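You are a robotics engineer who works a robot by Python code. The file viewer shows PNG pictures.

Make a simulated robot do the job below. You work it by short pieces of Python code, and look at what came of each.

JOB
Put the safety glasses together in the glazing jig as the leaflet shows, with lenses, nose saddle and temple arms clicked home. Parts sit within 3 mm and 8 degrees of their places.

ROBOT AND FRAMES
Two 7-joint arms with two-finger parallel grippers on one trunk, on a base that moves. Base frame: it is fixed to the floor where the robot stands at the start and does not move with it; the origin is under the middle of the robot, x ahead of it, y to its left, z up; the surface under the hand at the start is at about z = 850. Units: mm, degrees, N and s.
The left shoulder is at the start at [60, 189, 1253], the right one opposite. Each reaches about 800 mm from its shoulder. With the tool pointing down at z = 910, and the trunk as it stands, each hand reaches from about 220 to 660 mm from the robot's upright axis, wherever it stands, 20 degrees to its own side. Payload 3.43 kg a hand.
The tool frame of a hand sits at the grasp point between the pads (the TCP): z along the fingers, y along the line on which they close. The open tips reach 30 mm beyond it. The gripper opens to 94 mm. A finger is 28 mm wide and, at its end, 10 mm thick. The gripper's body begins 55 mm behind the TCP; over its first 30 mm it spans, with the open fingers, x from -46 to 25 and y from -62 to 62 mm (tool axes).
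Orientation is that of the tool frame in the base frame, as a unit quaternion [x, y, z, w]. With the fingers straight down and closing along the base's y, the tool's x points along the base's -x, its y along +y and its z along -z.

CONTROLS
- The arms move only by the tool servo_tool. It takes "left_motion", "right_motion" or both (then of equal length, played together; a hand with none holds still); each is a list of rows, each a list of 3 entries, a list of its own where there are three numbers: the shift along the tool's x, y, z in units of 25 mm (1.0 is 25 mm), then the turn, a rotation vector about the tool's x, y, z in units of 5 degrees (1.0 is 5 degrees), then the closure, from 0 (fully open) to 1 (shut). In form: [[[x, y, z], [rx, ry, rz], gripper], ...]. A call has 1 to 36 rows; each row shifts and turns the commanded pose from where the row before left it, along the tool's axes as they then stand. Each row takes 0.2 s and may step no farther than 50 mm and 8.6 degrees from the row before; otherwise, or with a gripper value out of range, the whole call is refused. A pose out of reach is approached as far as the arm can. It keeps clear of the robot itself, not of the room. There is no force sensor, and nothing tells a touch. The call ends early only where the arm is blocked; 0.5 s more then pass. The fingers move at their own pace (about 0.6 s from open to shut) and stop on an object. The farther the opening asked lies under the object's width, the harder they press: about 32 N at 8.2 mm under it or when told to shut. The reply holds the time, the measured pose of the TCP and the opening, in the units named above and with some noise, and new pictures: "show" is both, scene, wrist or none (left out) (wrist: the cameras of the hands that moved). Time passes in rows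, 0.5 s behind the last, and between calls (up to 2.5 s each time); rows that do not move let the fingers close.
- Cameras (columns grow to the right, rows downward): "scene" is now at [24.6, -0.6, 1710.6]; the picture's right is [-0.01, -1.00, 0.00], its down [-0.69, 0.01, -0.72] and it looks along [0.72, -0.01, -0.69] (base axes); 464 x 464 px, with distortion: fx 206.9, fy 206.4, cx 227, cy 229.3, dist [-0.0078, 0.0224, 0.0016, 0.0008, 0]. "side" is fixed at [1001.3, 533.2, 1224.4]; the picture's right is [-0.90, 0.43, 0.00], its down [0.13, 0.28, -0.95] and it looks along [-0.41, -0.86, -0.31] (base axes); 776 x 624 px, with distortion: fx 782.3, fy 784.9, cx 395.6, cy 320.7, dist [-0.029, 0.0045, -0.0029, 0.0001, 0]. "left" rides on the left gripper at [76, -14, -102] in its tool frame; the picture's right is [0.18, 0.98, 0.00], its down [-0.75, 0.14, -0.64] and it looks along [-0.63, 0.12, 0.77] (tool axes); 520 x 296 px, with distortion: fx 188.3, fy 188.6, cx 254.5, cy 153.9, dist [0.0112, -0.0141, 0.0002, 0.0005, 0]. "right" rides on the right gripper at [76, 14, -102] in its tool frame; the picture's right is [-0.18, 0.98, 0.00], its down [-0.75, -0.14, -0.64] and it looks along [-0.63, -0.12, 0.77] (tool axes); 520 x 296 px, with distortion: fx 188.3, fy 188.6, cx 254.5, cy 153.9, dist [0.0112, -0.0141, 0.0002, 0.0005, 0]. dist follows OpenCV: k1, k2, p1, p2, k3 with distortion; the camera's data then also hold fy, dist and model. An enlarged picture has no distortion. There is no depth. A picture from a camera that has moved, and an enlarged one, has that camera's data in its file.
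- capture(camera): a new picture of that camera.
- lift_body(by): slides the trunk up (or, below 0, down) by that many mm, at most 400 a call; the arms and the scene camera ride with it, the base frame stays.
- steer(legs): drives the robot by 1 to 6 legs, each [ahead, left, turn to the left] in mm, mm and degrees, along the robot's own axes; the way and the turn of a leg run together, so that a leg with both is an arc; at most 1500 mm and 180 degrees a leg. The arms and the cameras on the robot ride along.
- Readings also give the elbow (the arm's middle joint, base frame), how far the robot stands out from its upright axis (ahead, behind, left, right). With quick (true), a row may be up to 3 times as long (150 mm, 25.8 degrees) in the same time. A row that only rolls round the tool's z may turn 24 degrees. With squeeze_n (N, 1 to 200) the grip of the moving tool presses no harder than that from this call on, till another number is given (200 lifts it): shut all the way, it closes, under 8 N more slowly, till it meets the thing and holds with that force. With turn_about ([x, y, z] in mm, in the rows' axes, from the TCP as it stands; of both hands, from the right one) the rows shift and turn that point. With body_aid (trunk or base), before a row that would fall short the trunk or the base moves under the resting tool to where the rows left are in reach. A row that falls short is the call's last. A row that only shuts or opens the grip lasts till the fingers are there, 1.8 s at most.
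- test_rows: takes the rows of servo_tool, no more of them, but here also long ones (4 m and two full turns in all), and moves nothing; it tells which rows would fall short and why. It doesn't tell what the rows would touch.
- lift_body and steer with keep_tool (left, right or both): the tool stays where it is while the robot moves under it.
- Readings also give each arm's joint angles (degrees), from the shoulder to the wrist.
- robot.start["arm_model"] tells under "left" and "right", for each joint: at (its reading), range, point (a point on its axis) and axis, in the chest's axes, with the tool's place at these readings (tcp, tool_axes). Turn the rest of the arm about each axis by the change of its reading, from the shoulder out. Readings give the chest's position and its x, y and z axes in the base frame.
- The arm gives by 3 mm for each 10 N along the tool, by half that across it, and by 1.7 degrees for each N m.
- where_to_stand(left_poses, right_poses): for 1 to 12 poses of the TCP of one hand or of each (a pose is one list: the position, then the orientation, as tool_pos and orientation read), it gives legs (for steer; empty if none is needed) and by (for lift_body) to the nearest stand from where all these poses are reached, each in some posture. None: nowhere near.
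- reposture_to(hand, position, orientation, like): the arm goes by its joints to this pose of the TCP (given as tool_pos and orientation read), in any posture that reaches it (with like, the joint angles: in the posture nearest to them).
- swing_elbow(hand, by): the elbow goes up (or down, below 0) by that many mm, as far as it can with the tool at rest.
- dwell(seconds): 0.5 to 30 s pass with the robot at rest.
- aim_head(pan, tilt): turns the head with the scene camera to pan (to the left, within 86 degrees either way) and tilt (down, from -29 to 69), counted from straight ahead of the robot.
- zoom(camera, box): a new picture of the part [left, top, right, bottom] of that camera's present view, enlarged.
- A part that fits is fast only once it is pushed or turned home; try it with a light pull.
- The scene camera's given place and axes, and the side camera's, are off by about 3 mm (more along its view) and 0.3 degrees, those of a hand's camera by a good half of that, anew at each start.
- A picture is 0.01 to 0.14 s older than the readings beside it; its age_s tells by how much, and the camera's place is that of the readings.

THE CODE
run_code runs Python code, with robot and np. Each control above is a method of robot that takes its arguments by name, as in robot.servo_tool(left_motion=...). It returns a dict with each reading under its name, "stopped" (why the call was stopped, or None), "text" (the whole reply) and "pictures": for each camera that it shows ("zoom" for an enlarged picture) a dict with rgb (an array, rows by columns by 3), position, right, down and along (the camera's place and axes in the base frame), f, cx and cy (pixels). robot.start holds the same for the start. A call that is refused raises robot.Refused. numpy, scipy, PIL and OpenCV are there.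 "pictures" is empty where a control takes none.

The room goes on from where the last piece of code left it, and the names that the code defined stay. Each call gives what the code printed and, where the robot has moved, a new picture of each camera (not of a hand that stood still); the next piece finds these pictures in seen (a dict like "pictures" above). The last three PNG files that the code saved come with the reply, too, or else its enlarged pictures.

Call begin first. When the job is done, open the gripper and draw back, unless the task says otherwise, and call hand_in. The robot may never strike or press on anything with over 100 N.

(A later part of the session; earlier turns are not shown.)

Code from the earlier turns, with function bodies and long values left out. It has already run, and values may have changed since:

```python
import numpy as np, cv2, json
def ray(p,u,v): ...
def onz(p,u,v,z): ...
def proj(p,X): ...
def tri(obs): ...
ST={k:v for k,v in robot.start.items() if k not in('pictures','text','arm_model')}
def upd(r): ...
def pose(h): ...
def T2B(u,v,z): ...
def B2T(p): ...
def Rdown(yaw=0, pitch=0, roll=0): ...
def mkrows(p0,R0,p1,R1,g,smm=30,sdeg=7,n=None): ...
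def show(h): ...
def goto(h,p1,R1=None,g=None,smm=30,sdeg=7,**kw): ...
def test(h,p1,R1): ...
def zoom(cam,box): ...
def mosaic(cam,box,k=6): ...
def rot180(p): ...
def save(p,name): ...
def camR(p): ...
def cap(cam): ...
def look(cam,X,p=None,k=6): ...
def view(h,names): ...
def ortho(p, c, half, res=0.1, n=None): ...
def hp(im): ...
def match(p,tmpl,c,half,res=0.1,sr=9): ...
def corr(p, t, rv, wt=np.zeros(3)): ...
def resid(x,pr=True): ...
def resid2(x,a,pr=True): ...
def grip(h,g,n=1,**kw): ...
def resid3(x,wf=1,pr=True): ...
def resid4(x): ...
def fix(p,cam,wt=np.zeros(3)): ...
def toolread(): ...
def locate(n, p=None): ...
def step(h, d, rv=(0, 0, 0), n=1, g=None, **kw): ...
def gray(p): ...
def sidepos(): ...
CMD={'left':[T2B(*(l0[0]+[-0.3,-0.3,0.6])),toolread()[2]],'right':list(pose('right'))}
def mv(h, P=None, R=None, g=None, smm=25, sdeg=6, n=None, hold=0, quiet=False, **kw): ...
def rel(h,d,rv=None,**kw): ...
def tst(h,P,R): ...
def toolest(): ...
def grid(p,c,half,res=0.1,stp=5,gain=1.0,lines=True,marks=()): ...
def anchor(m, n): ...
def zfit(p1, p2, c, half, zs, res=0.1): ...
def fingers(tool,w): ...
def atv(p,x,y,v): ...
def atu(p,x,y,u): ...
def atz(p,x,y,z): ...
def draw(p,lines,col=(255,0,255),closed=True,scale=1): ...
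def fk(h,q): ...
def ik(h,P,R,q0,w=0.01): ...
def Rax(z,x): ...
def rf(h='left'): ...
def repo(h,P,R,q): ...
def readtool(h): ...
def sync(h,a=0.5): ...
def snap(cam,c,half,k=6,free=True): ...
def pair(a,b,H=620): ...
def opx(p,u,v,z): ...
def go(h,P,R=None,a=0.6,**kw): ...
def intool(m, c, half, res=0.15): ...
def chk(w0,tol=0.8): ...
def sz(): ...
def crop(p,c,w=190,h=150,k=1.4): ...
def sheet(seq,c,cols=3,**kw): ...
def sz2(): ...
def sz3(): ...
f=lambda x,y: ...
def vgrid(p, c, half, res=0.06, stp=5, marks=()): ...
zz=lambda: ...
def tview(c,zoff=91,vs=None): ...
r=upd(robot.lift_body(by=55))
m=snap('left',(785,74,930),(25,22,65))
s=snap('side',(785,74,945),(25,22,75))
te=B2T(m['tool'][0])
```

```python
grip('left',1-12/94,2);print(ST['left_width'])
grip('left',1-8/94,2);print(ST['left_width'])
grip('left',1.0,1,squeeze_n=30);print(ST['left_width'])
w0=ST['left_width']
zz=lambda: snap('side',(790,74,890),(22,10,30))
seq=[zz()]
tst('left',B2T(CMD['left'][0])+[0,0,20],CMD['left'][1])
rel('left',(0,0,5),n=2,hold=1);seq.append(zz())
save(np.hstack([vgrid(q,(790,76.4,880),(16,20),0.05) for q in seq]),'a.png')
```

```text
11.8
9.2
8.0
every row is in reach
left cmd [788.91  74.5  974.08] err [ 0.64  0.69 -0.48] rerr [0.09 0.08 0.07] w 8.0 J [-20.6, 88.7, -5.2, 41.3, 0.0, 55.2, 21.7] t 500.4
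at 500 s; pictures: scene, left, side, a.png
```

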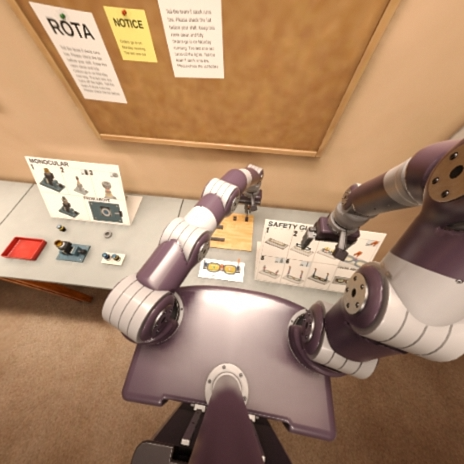

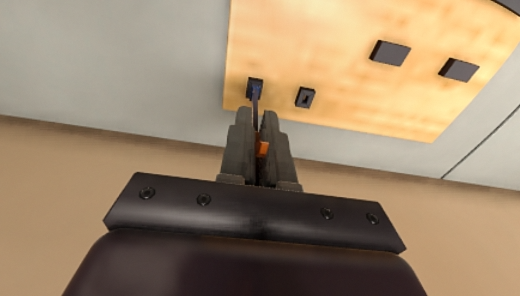

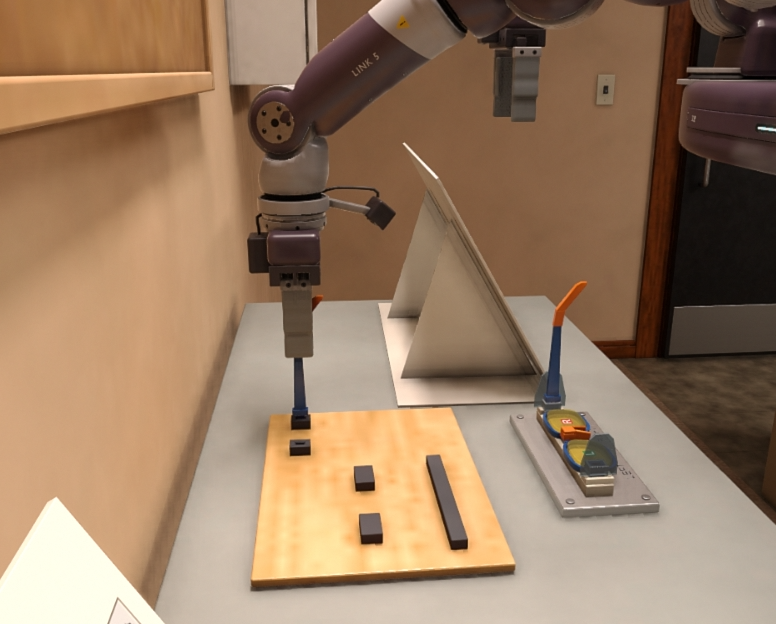

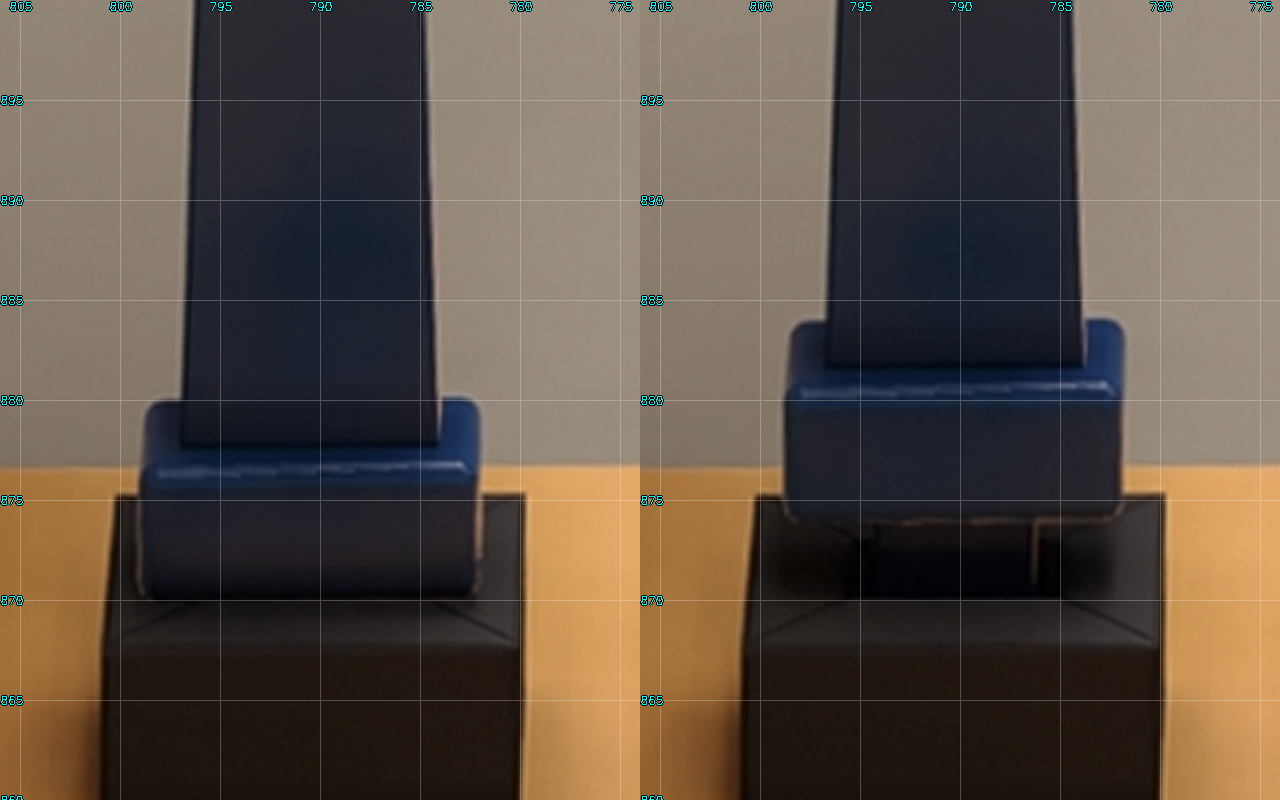

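```python
rel('left',(0,0,15),n=3,hold=1);chk(8.0)
a=zz()
mv('left',(760,85,1015),Rdown(0.8,0),smm=10);chk(8.0)
mv('left',(640,224,1068),Rdown(0.8,0),smm=12,hold=1);chk(8.0)
r=upd(robot.lift_body(by=-55));print(r['stopped'])
for h in('left','right'):
    p,R=pose(h);print(h,B2T(p-CMD[h][0]));CMD[h][0]=CMD[h][0]+np.array([0,0,-55.])
sync('left',0.6);chk(8.0)
go('left',(565,225,1010),Rdown(0.8,0),smm=10,hold=1);chk(8.0)
m=snap('left',(540,230,900),(40,20,20));te=B2T(m['tool'][0]);print(te)
s=snap('side',(540,230,905),(40,20,30))
save(np.hstack([grid(m,(520,230,887),(16,14),0.05),grid(m,(565,225,te[2]-92),(16,14),0.05)]),'a.png')
save(vgrid(s,(542,227,900),(40,25),0.06),'b.png')
```

```text
left cmd [788.91  74.5  989.08] err [ 0.25  2.04 -0.98] rerr [0.21 0.1  0.07] w 8.0 J [-20.7, 85.8, -4.7, 43.8, -0.1, 55.1, 21.8] t 501.6
left cmd [ 760.   85. 1015.] err [ 0.51 -1.04 -1.  ] rerr [0.11 0.02 0.05] w 8.0 J [-20.8, 71.6, 1.1, 61.2, -0.1, 46.1, 22.0] t 503.0
left cmd [ 640.  224. 1068.] err [ 0.87  0.06 -2.2 ] rerr [0.18 0.27 0.05] w 8.0 J [-7.7, 37.6, 16.1, 104.0, -0.3, 22.3, 9.0] t 506.9
None
left [ -0.69  -0.63 -55.6 ]
right [  1.    -2.31 -53.8 ]
sync left [-0.28 -0.7  -0.47] [ 0.15  0.18 -0.01]
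left to [ 565.  225. 1010.] err [-0.63  0.12 -1.01] rerr [0.12 0.16 0.05] w 8.0 J [-9.3, 29.5, 21.8, 118.5, -0.6, 10.3, 11.0] t 510.1
[ 564.47  225.1  1009.16]
at 510 s; pictures: scene, right, left, side, a.png, b.png
```

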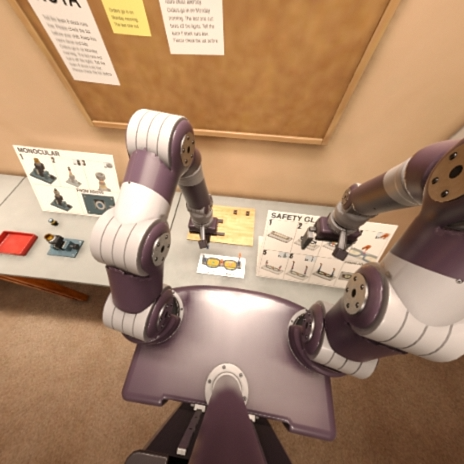

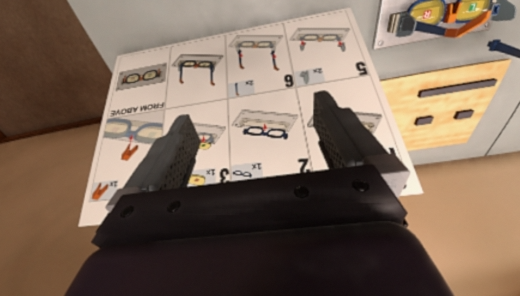

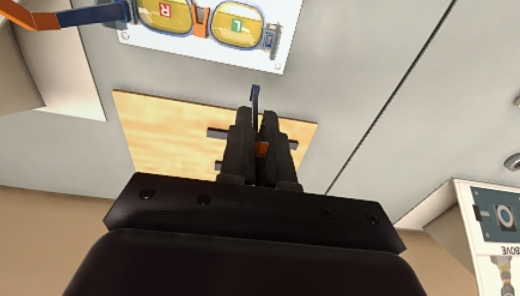

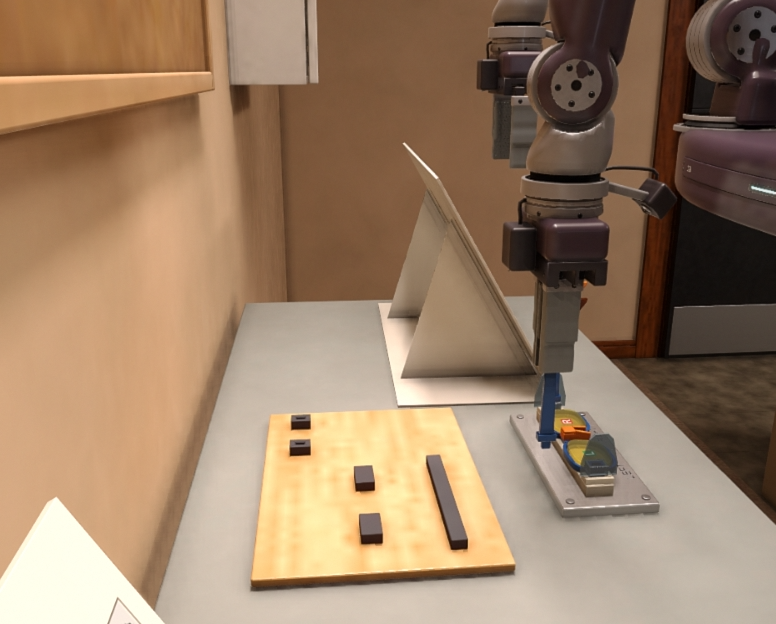

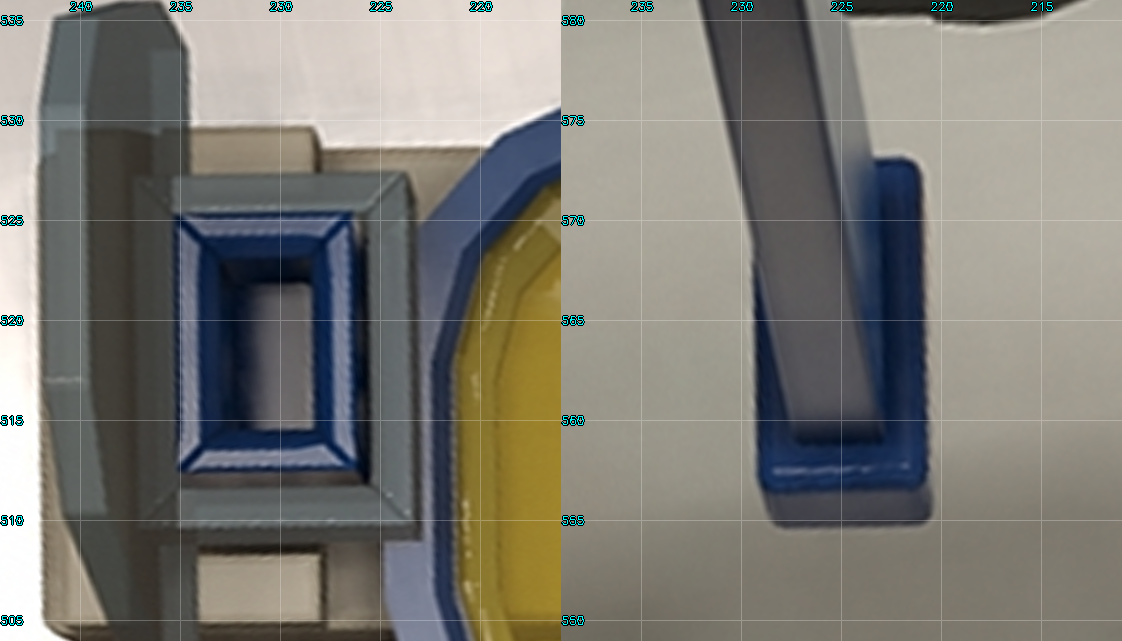

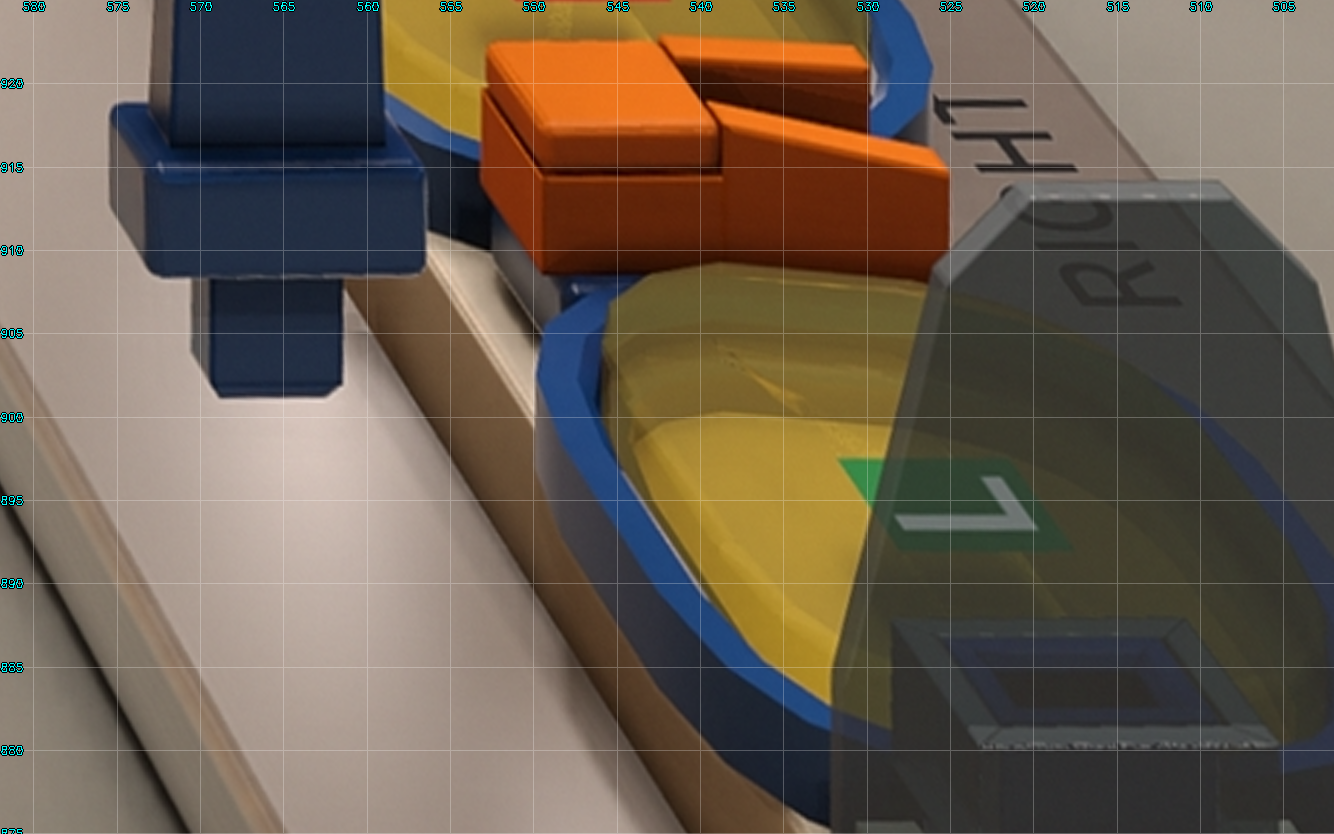

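```python
print(ST['left_elbow'])
r=upd(robot.swing_elbow(hand='left',by=-40));print(r['stopped'],ST['left_elbow'],ST['left_joint angles']);chk(8.0)
sync('left',0.7)
```

```text
[536.2, 58.3, 1476.2]
None [474.5, 93.0, 1440.3] [-9.1, -3.7, 74.2, 82.5, 0.5, 26.7, 9.8]
sync left [-0.71  0.46 -0.57] [-0.32 -0.14  0.11]
at 512 s; pictures: scene, side
```

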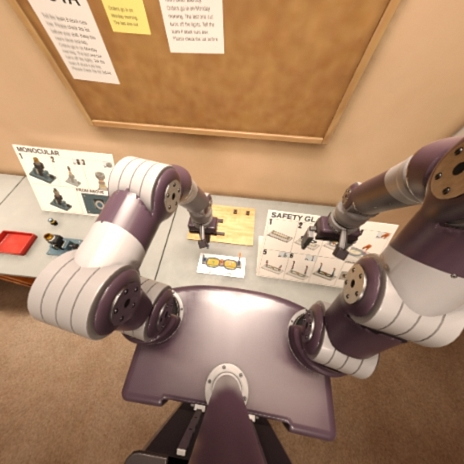

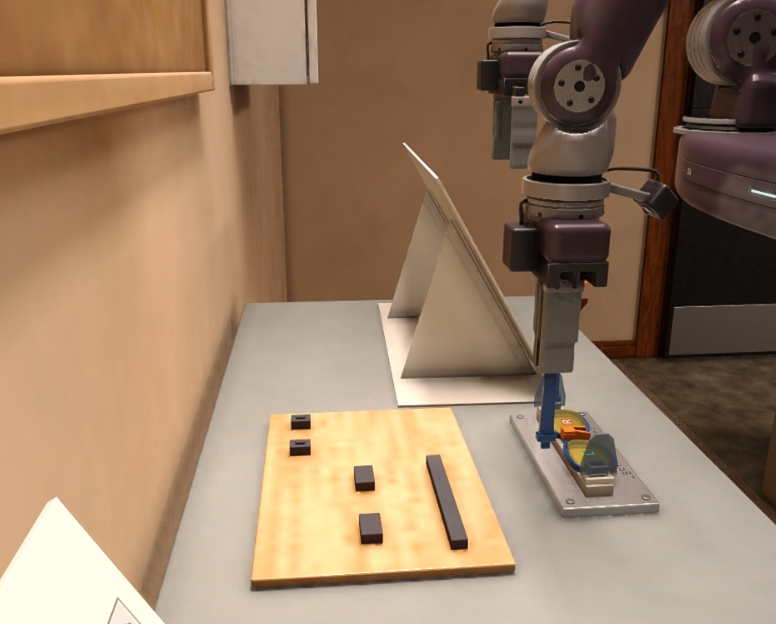

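```python
tst('left',(518.5,230.6,975),Rdown(0.8,0))
go('left',(518.6,227.3,1005),Rdown(0.8,0),smm=8,hold=1);chk(8.0)
m,s=tview((518,230),zoff=92,vs=229.5)
```

```text
every row is in reach
left to [ 518.6  227.3 1005. ] err [1.85 1.   0.03] rerr [ 0.11  0.26 -0.05] w 8.0 J [-10.3, -5.4, 69.5, 97.3, -0.4, 18.7, 11.7] t 513.7
tool [ 520.15  228.14 1005.02]
at 514 s; pictures: scene, left, side, a.png, b.png
```

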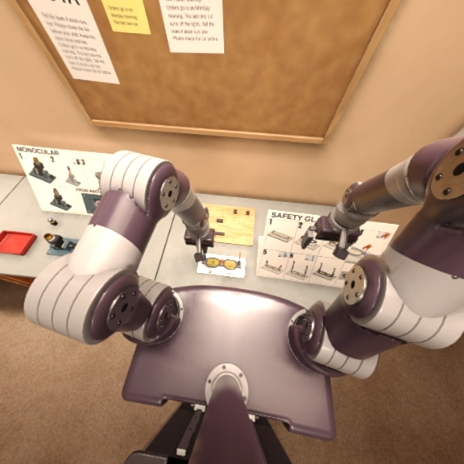

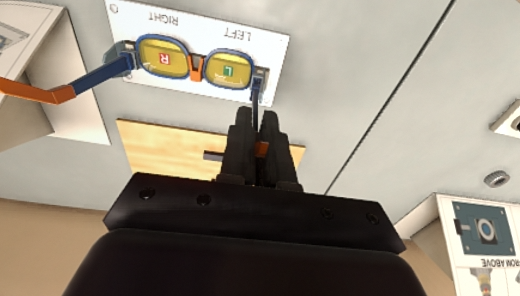

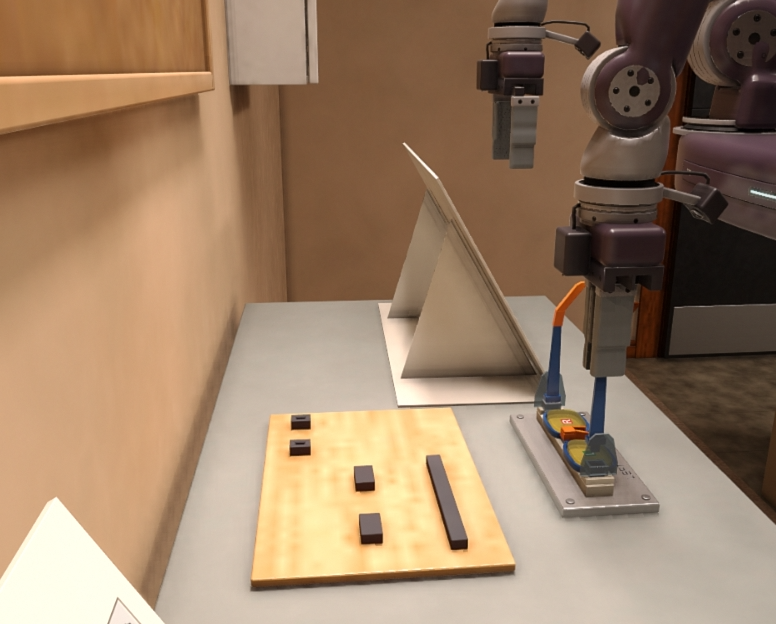

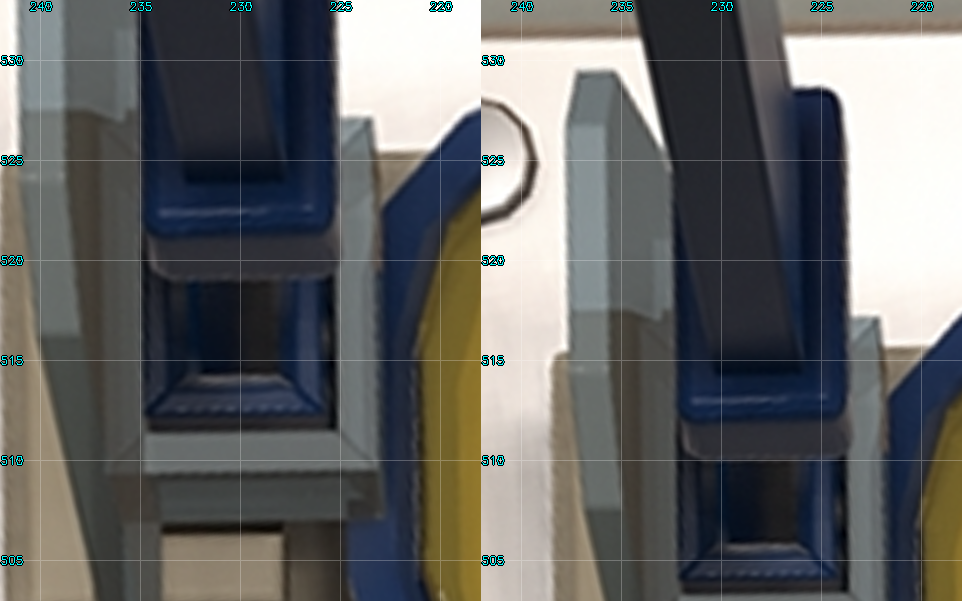

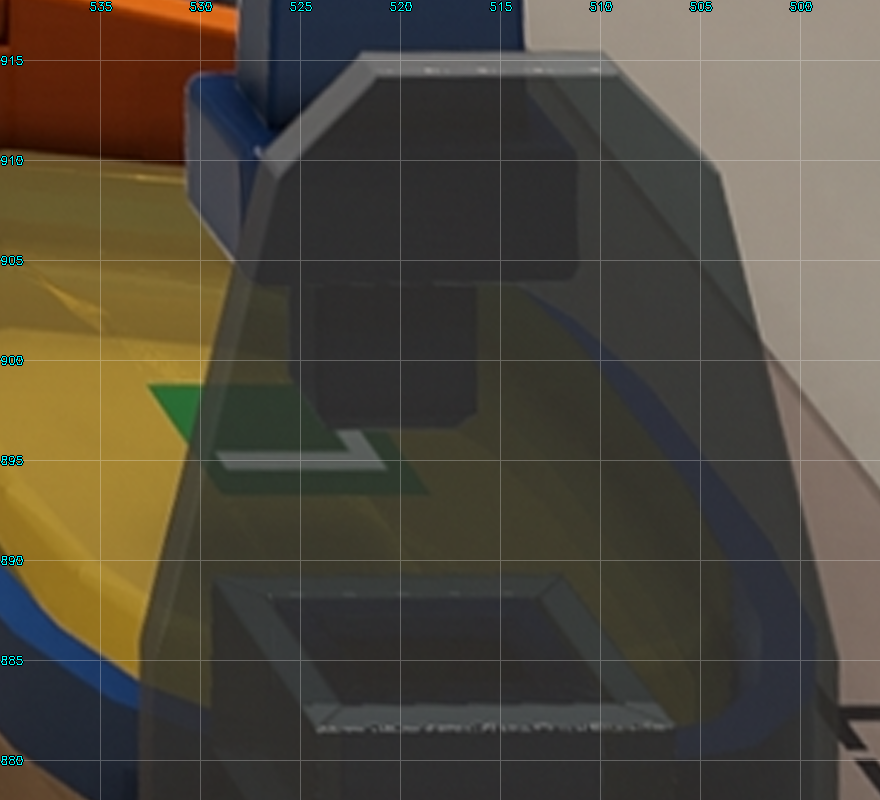

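```python
rel('left',(-1.7,1.9,-2),n=2);rel('left',(0,0,-5),n=2,hold=1);chk(8.0)
m,s=tview((518,230),zoff=92,vs=232.2)
im=vgrid(s,(518,232.2,893),(18,16),0.04);save((255*(im/255.)**0.55).astype(np.uint8),'b.png')
```

```text
left cmd [ 518.01  229.8  1003.02] err [ 0.22 -0.46  1.88] rerr [ 0.14 -0.    0.08] w 8.0 J [-10.4, -5.5, 69.9, 97.6, -0.4, 18.2, 11.9] t 514.4
left cmd [518.01 229.8  998.02] err [-0.21 -1.9   0.88] rerr [0.12 0.11 0.08] w 8.0 J [-10.6, -4.5, 70.4, 97.0, -0.4, 17.4, 12.1] t 515.2
tool [517.53 228.42 998.31]
at 515 s; pictures: scene, left, side, a.png, b.png
```

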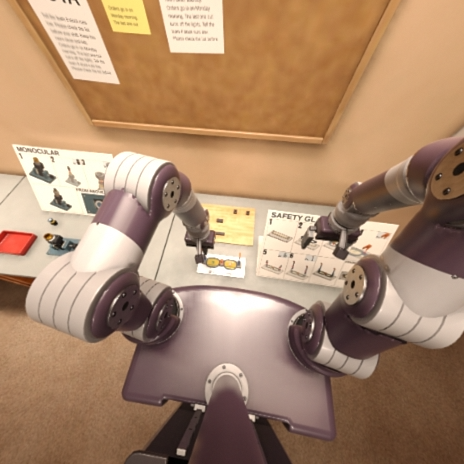

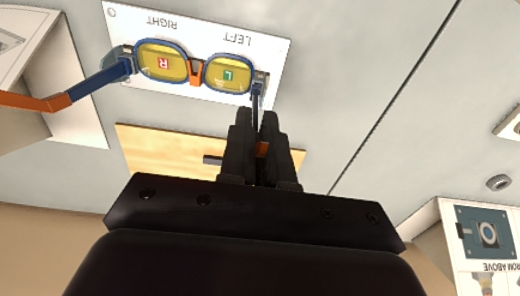

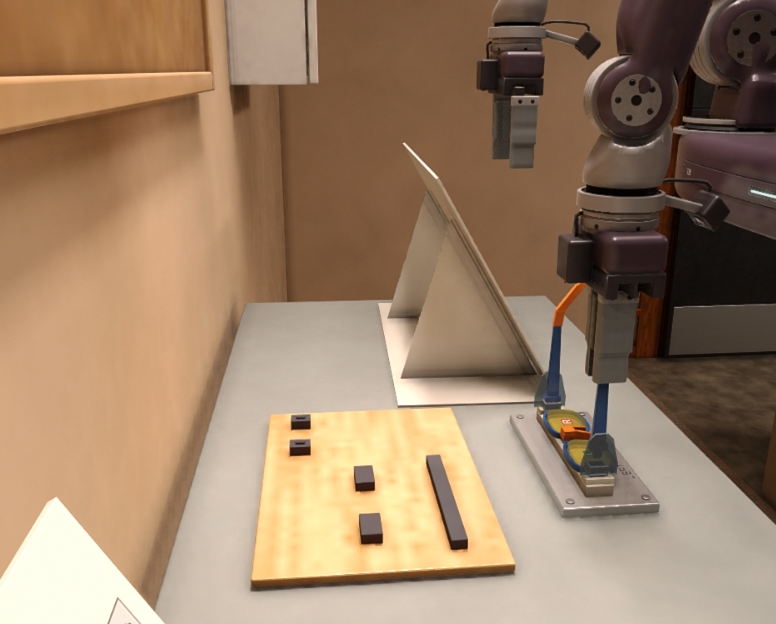

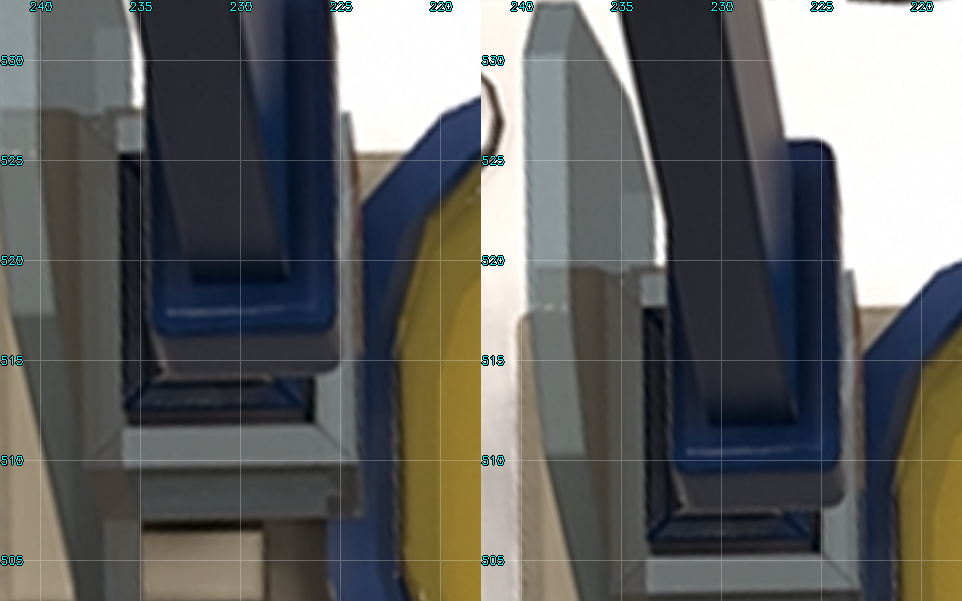

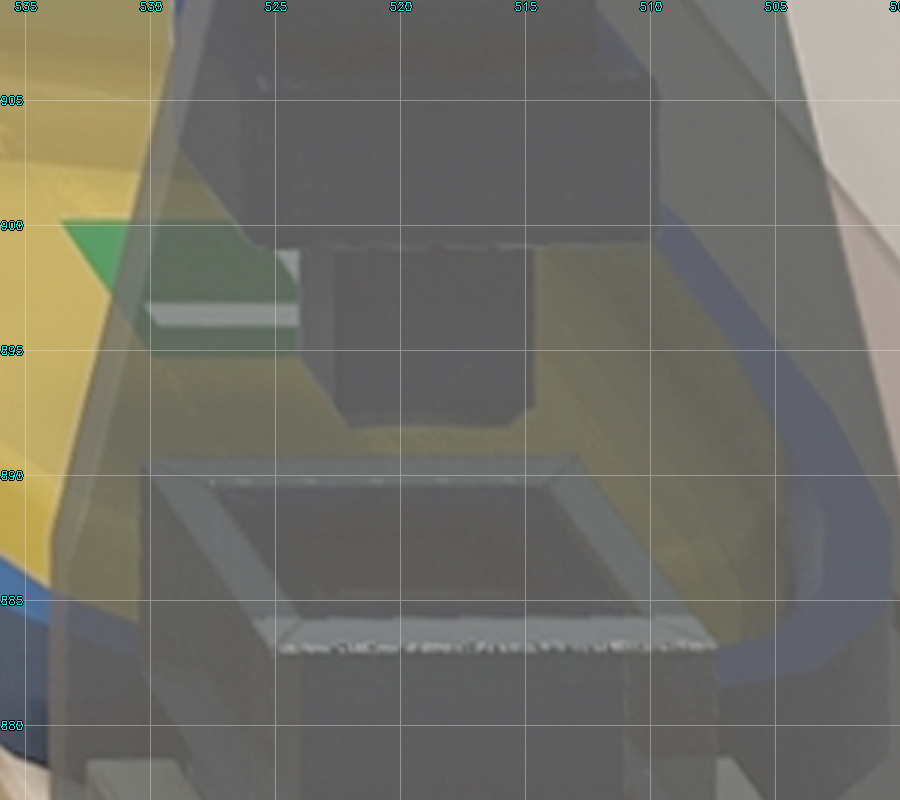

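```python
rel('left',(1.2,2.7,0),n=2,hold=1);chk(8.0)
m,s=tview((518,230),zoff=92,vs=232.2)
im=vgrid(s,(518,232.2,893),(18,16),0.04);save((255*(im/255.)**0.55).astype(np.uint8),'b.png')
```

```text
left cmd [519.21 232.5  998.02] err [ 1.57 -2.01  0.18] rerr [0.   0.09 0.08] w 8.0 J [-9.8, -4.3, 70.2, 96.7, -0.3, 17.6, 11.1] t 515.8
tool [519.8  231.66 998.23]
at 516 s; pictures: scene, left, side, a.png, b.png
```

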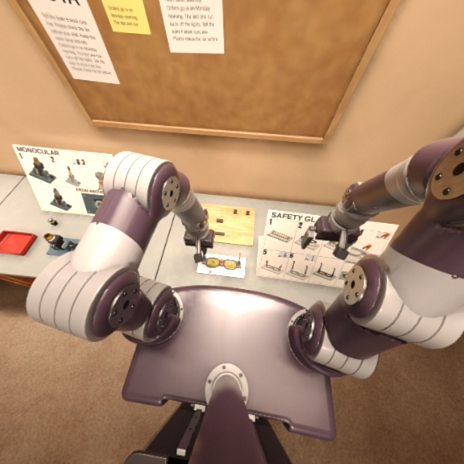

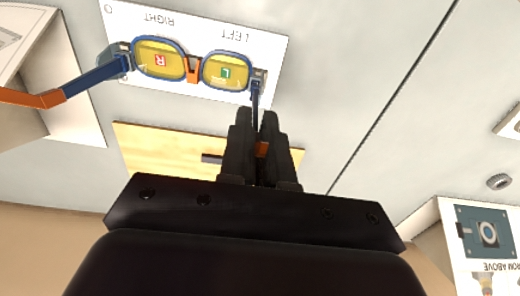

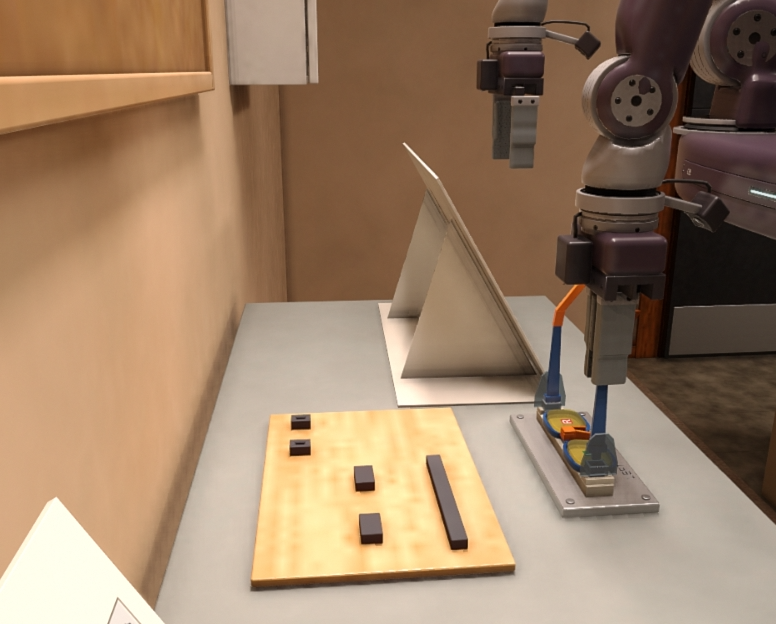

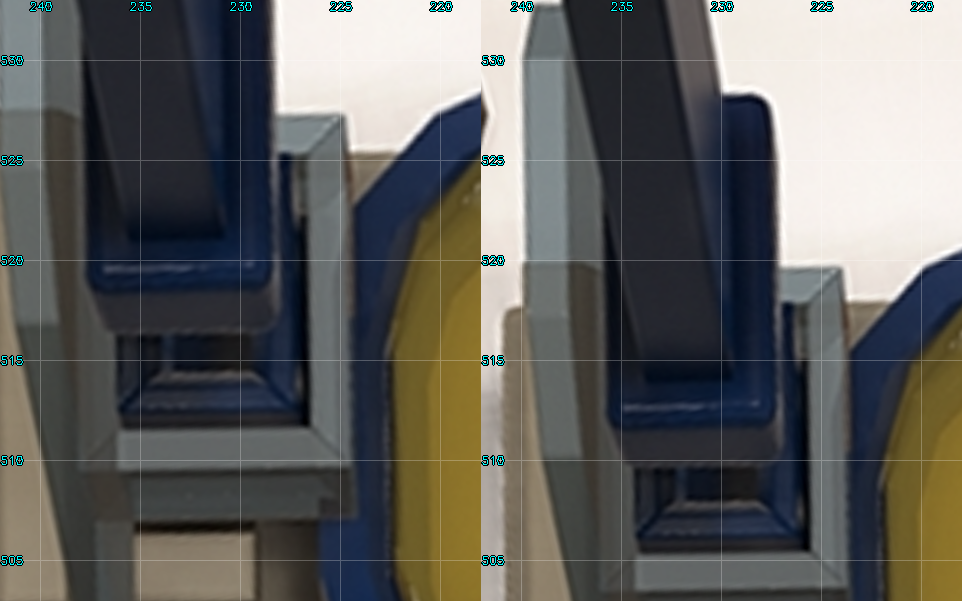

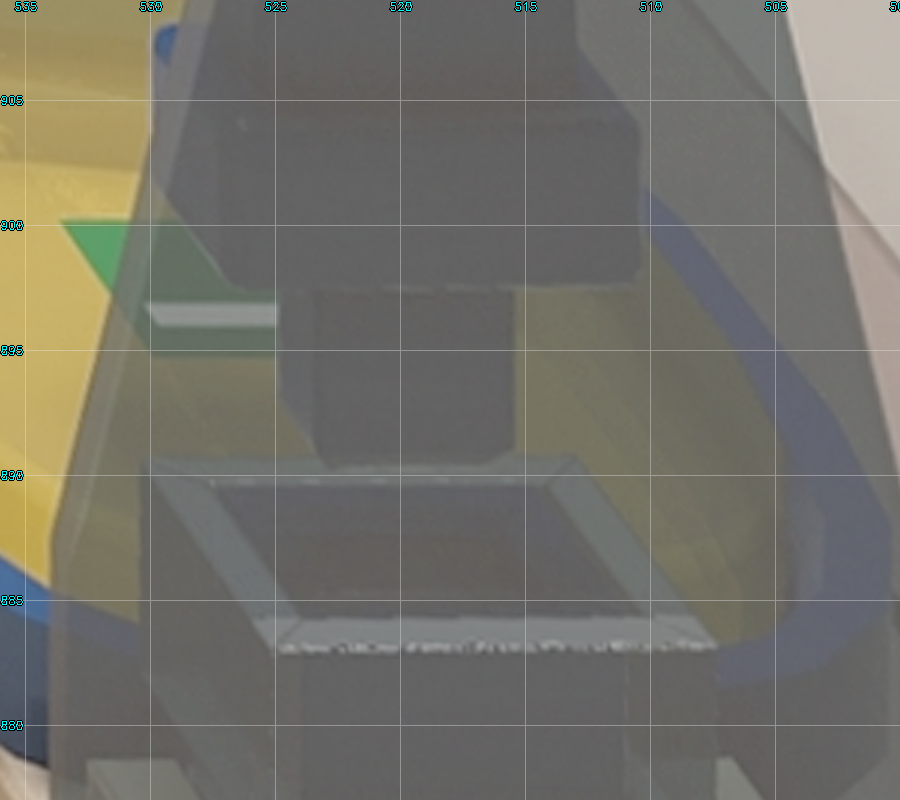

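```python
rel('left',(-0.7,0,-3),n=2,hold=1);chk(8.0)
m,s=tview((518,230),zoff=92,vs=232.2)
im=vgrid(s,(518,232.2,893),(18,16),0.04);save((255*(im/255.)**0.55).astype(np.uint8),'b.png')
```

```text
left cmd [518.51 232.5  995.02] err [-0.1  -0.22 -0.22] rerr [ 0.14 -0.    0.08] w 8.0 J [-9.8, -3.9, 70.7, 96.6, -0.5, 16.8, 11.4] t 516.7
tool [518.11 232.16 994.89]
at 517 s; pictures: scene, left, side, a.png, b.png
```

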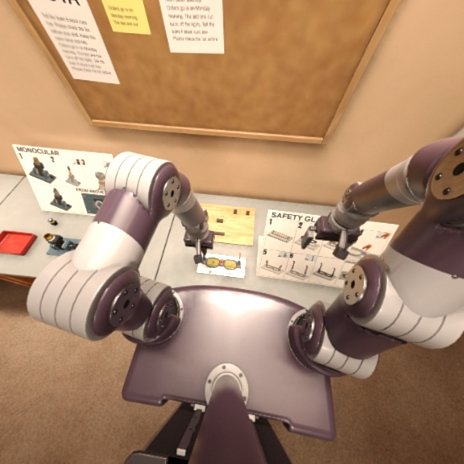

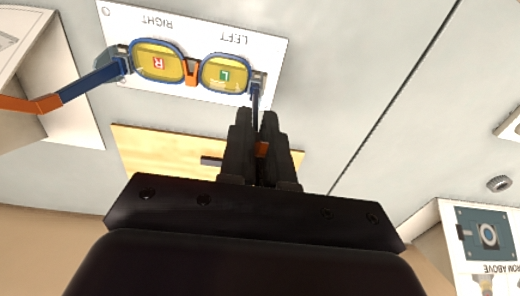

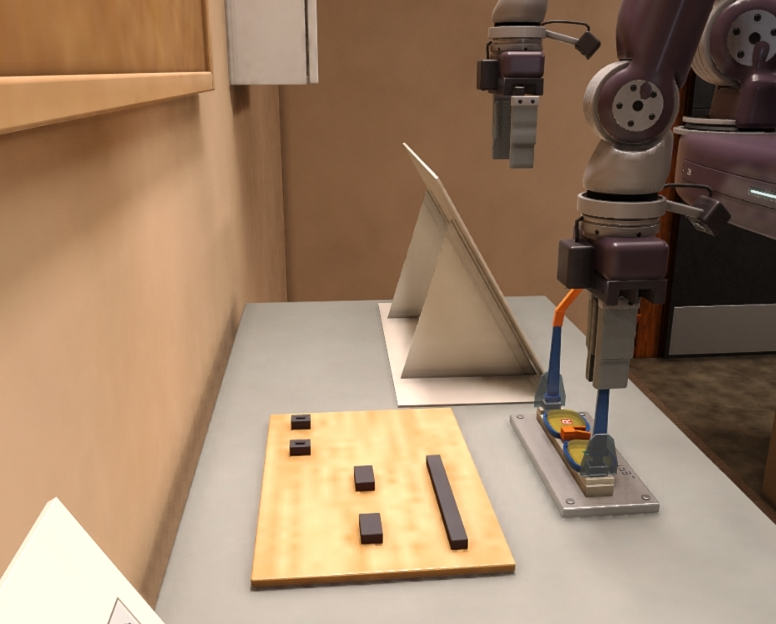

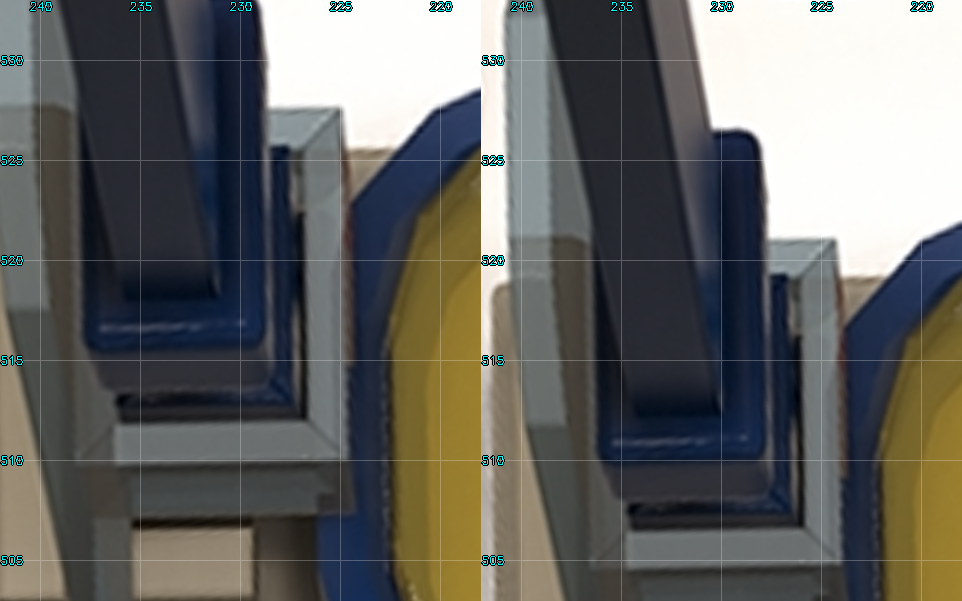

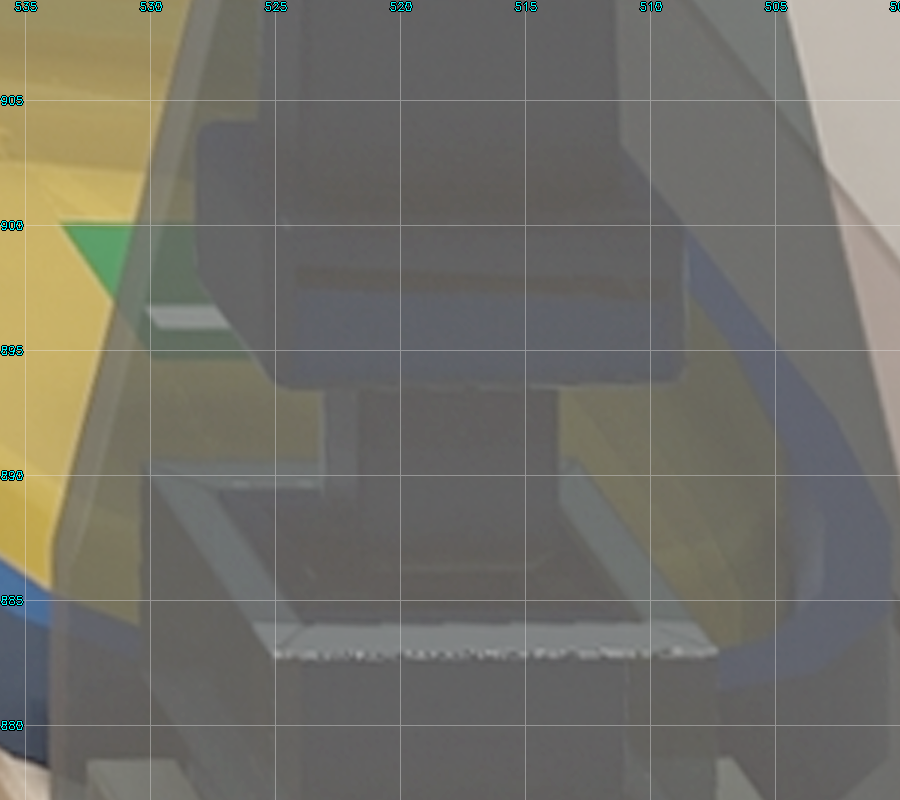

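```python
seq=[]
gam=lambda im:(255*(im/255.)**0.55).astype(np.uint8)
rel('left',(0.7,-0.2,-3),n=2,hold=1);seq.append(sz2());chk(8.0)
rel('left',(0,0,-3),n=2,hold=1);seq.append(sz2());chk(8.0)
save(gam(np.hstack([vgrid(q,(518,232.2,890),(17,18),0.05) for q in seq])),'a.png')
```

```text
left cmd [519.21 232.3  992.02] err [ 1.19 -1.63 -0.52] rerr [ 0.14 -0.    0.08] w 8.0 J [-9.7, -3.3, 70.9, 96.1, -0.5, 16.5, 11.2] t 517.6
left cmd [519.21 232.3  989.02] err [ 1.17 -1.    1.08] rerr [ 0.16 -0.11  0.19] w 8.0 J [-9.7, -2.9, 71.1, 95.8, -0.8, 16.0, 11.6] t 518.3
at 518 s; pictures: scene, left, side, a.png
```

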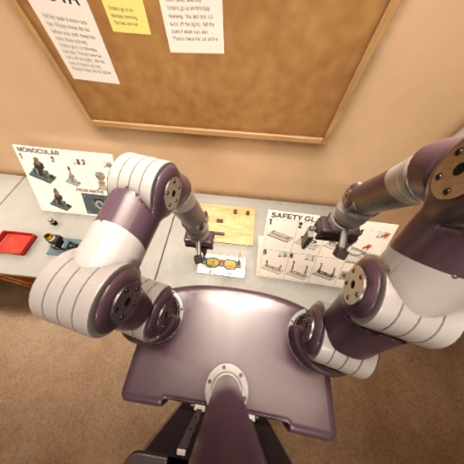

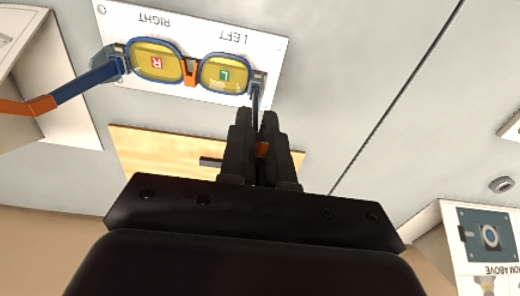

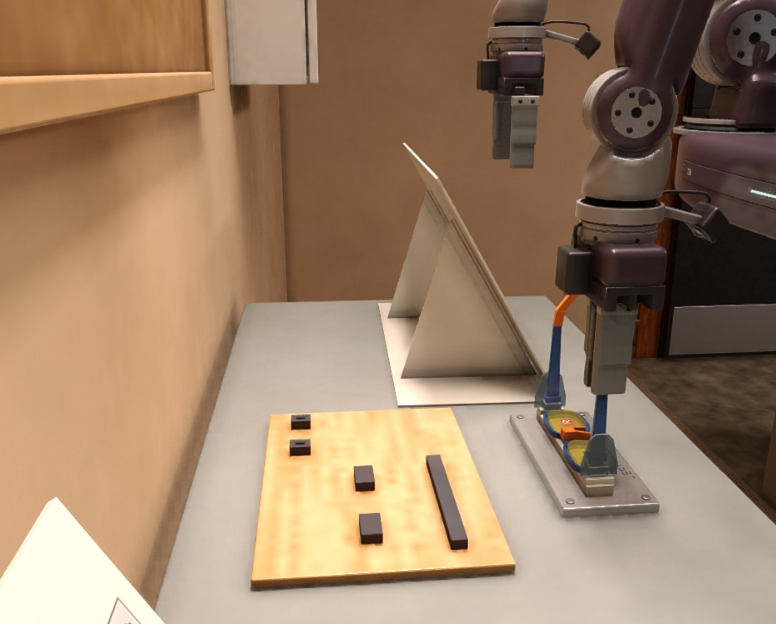

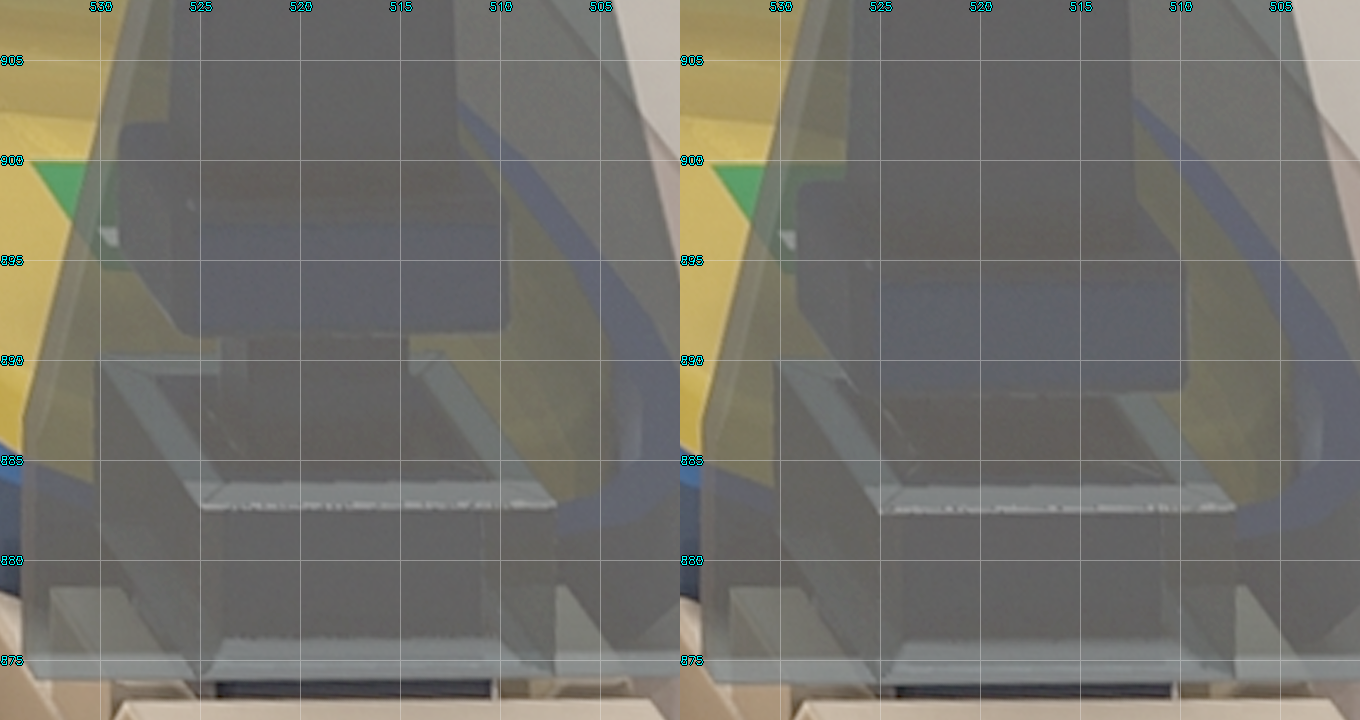

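```python
seq=[]
rel('left',(0,0,-3),n=2,hold=1);seq.append(sz2());chk(8.0)
rel('left',(0,0,-3),n=2,hold=1);seq.append(sz2());chk(8.0)
save(gam(np.hstack([vgrid(q,(518,232.2,890),(17,18),0.05) for q in seq])),'a.png')
```

```text
left cmd [519.21 232.3  986.02] err [ 0.84 -0.69  0.98] rerr [ 0.16 -0.11 -0.06] w 8.0 J [-9.8, -2.3, 71.4, 95.4, -0.7, 15.6, 11.5] t 519.2
left cmd [519.21 232.3  983.02] err [-1.35 -0.54  3.18] rerr [ 0.09 -0.36 -0.06] w 8.0 J [-9.6, -2.4, 71.6, 95.5, -0.6, 15.1, 11.2] t 519.8
at 520 s; pictures: scene, left, side, a.png
```

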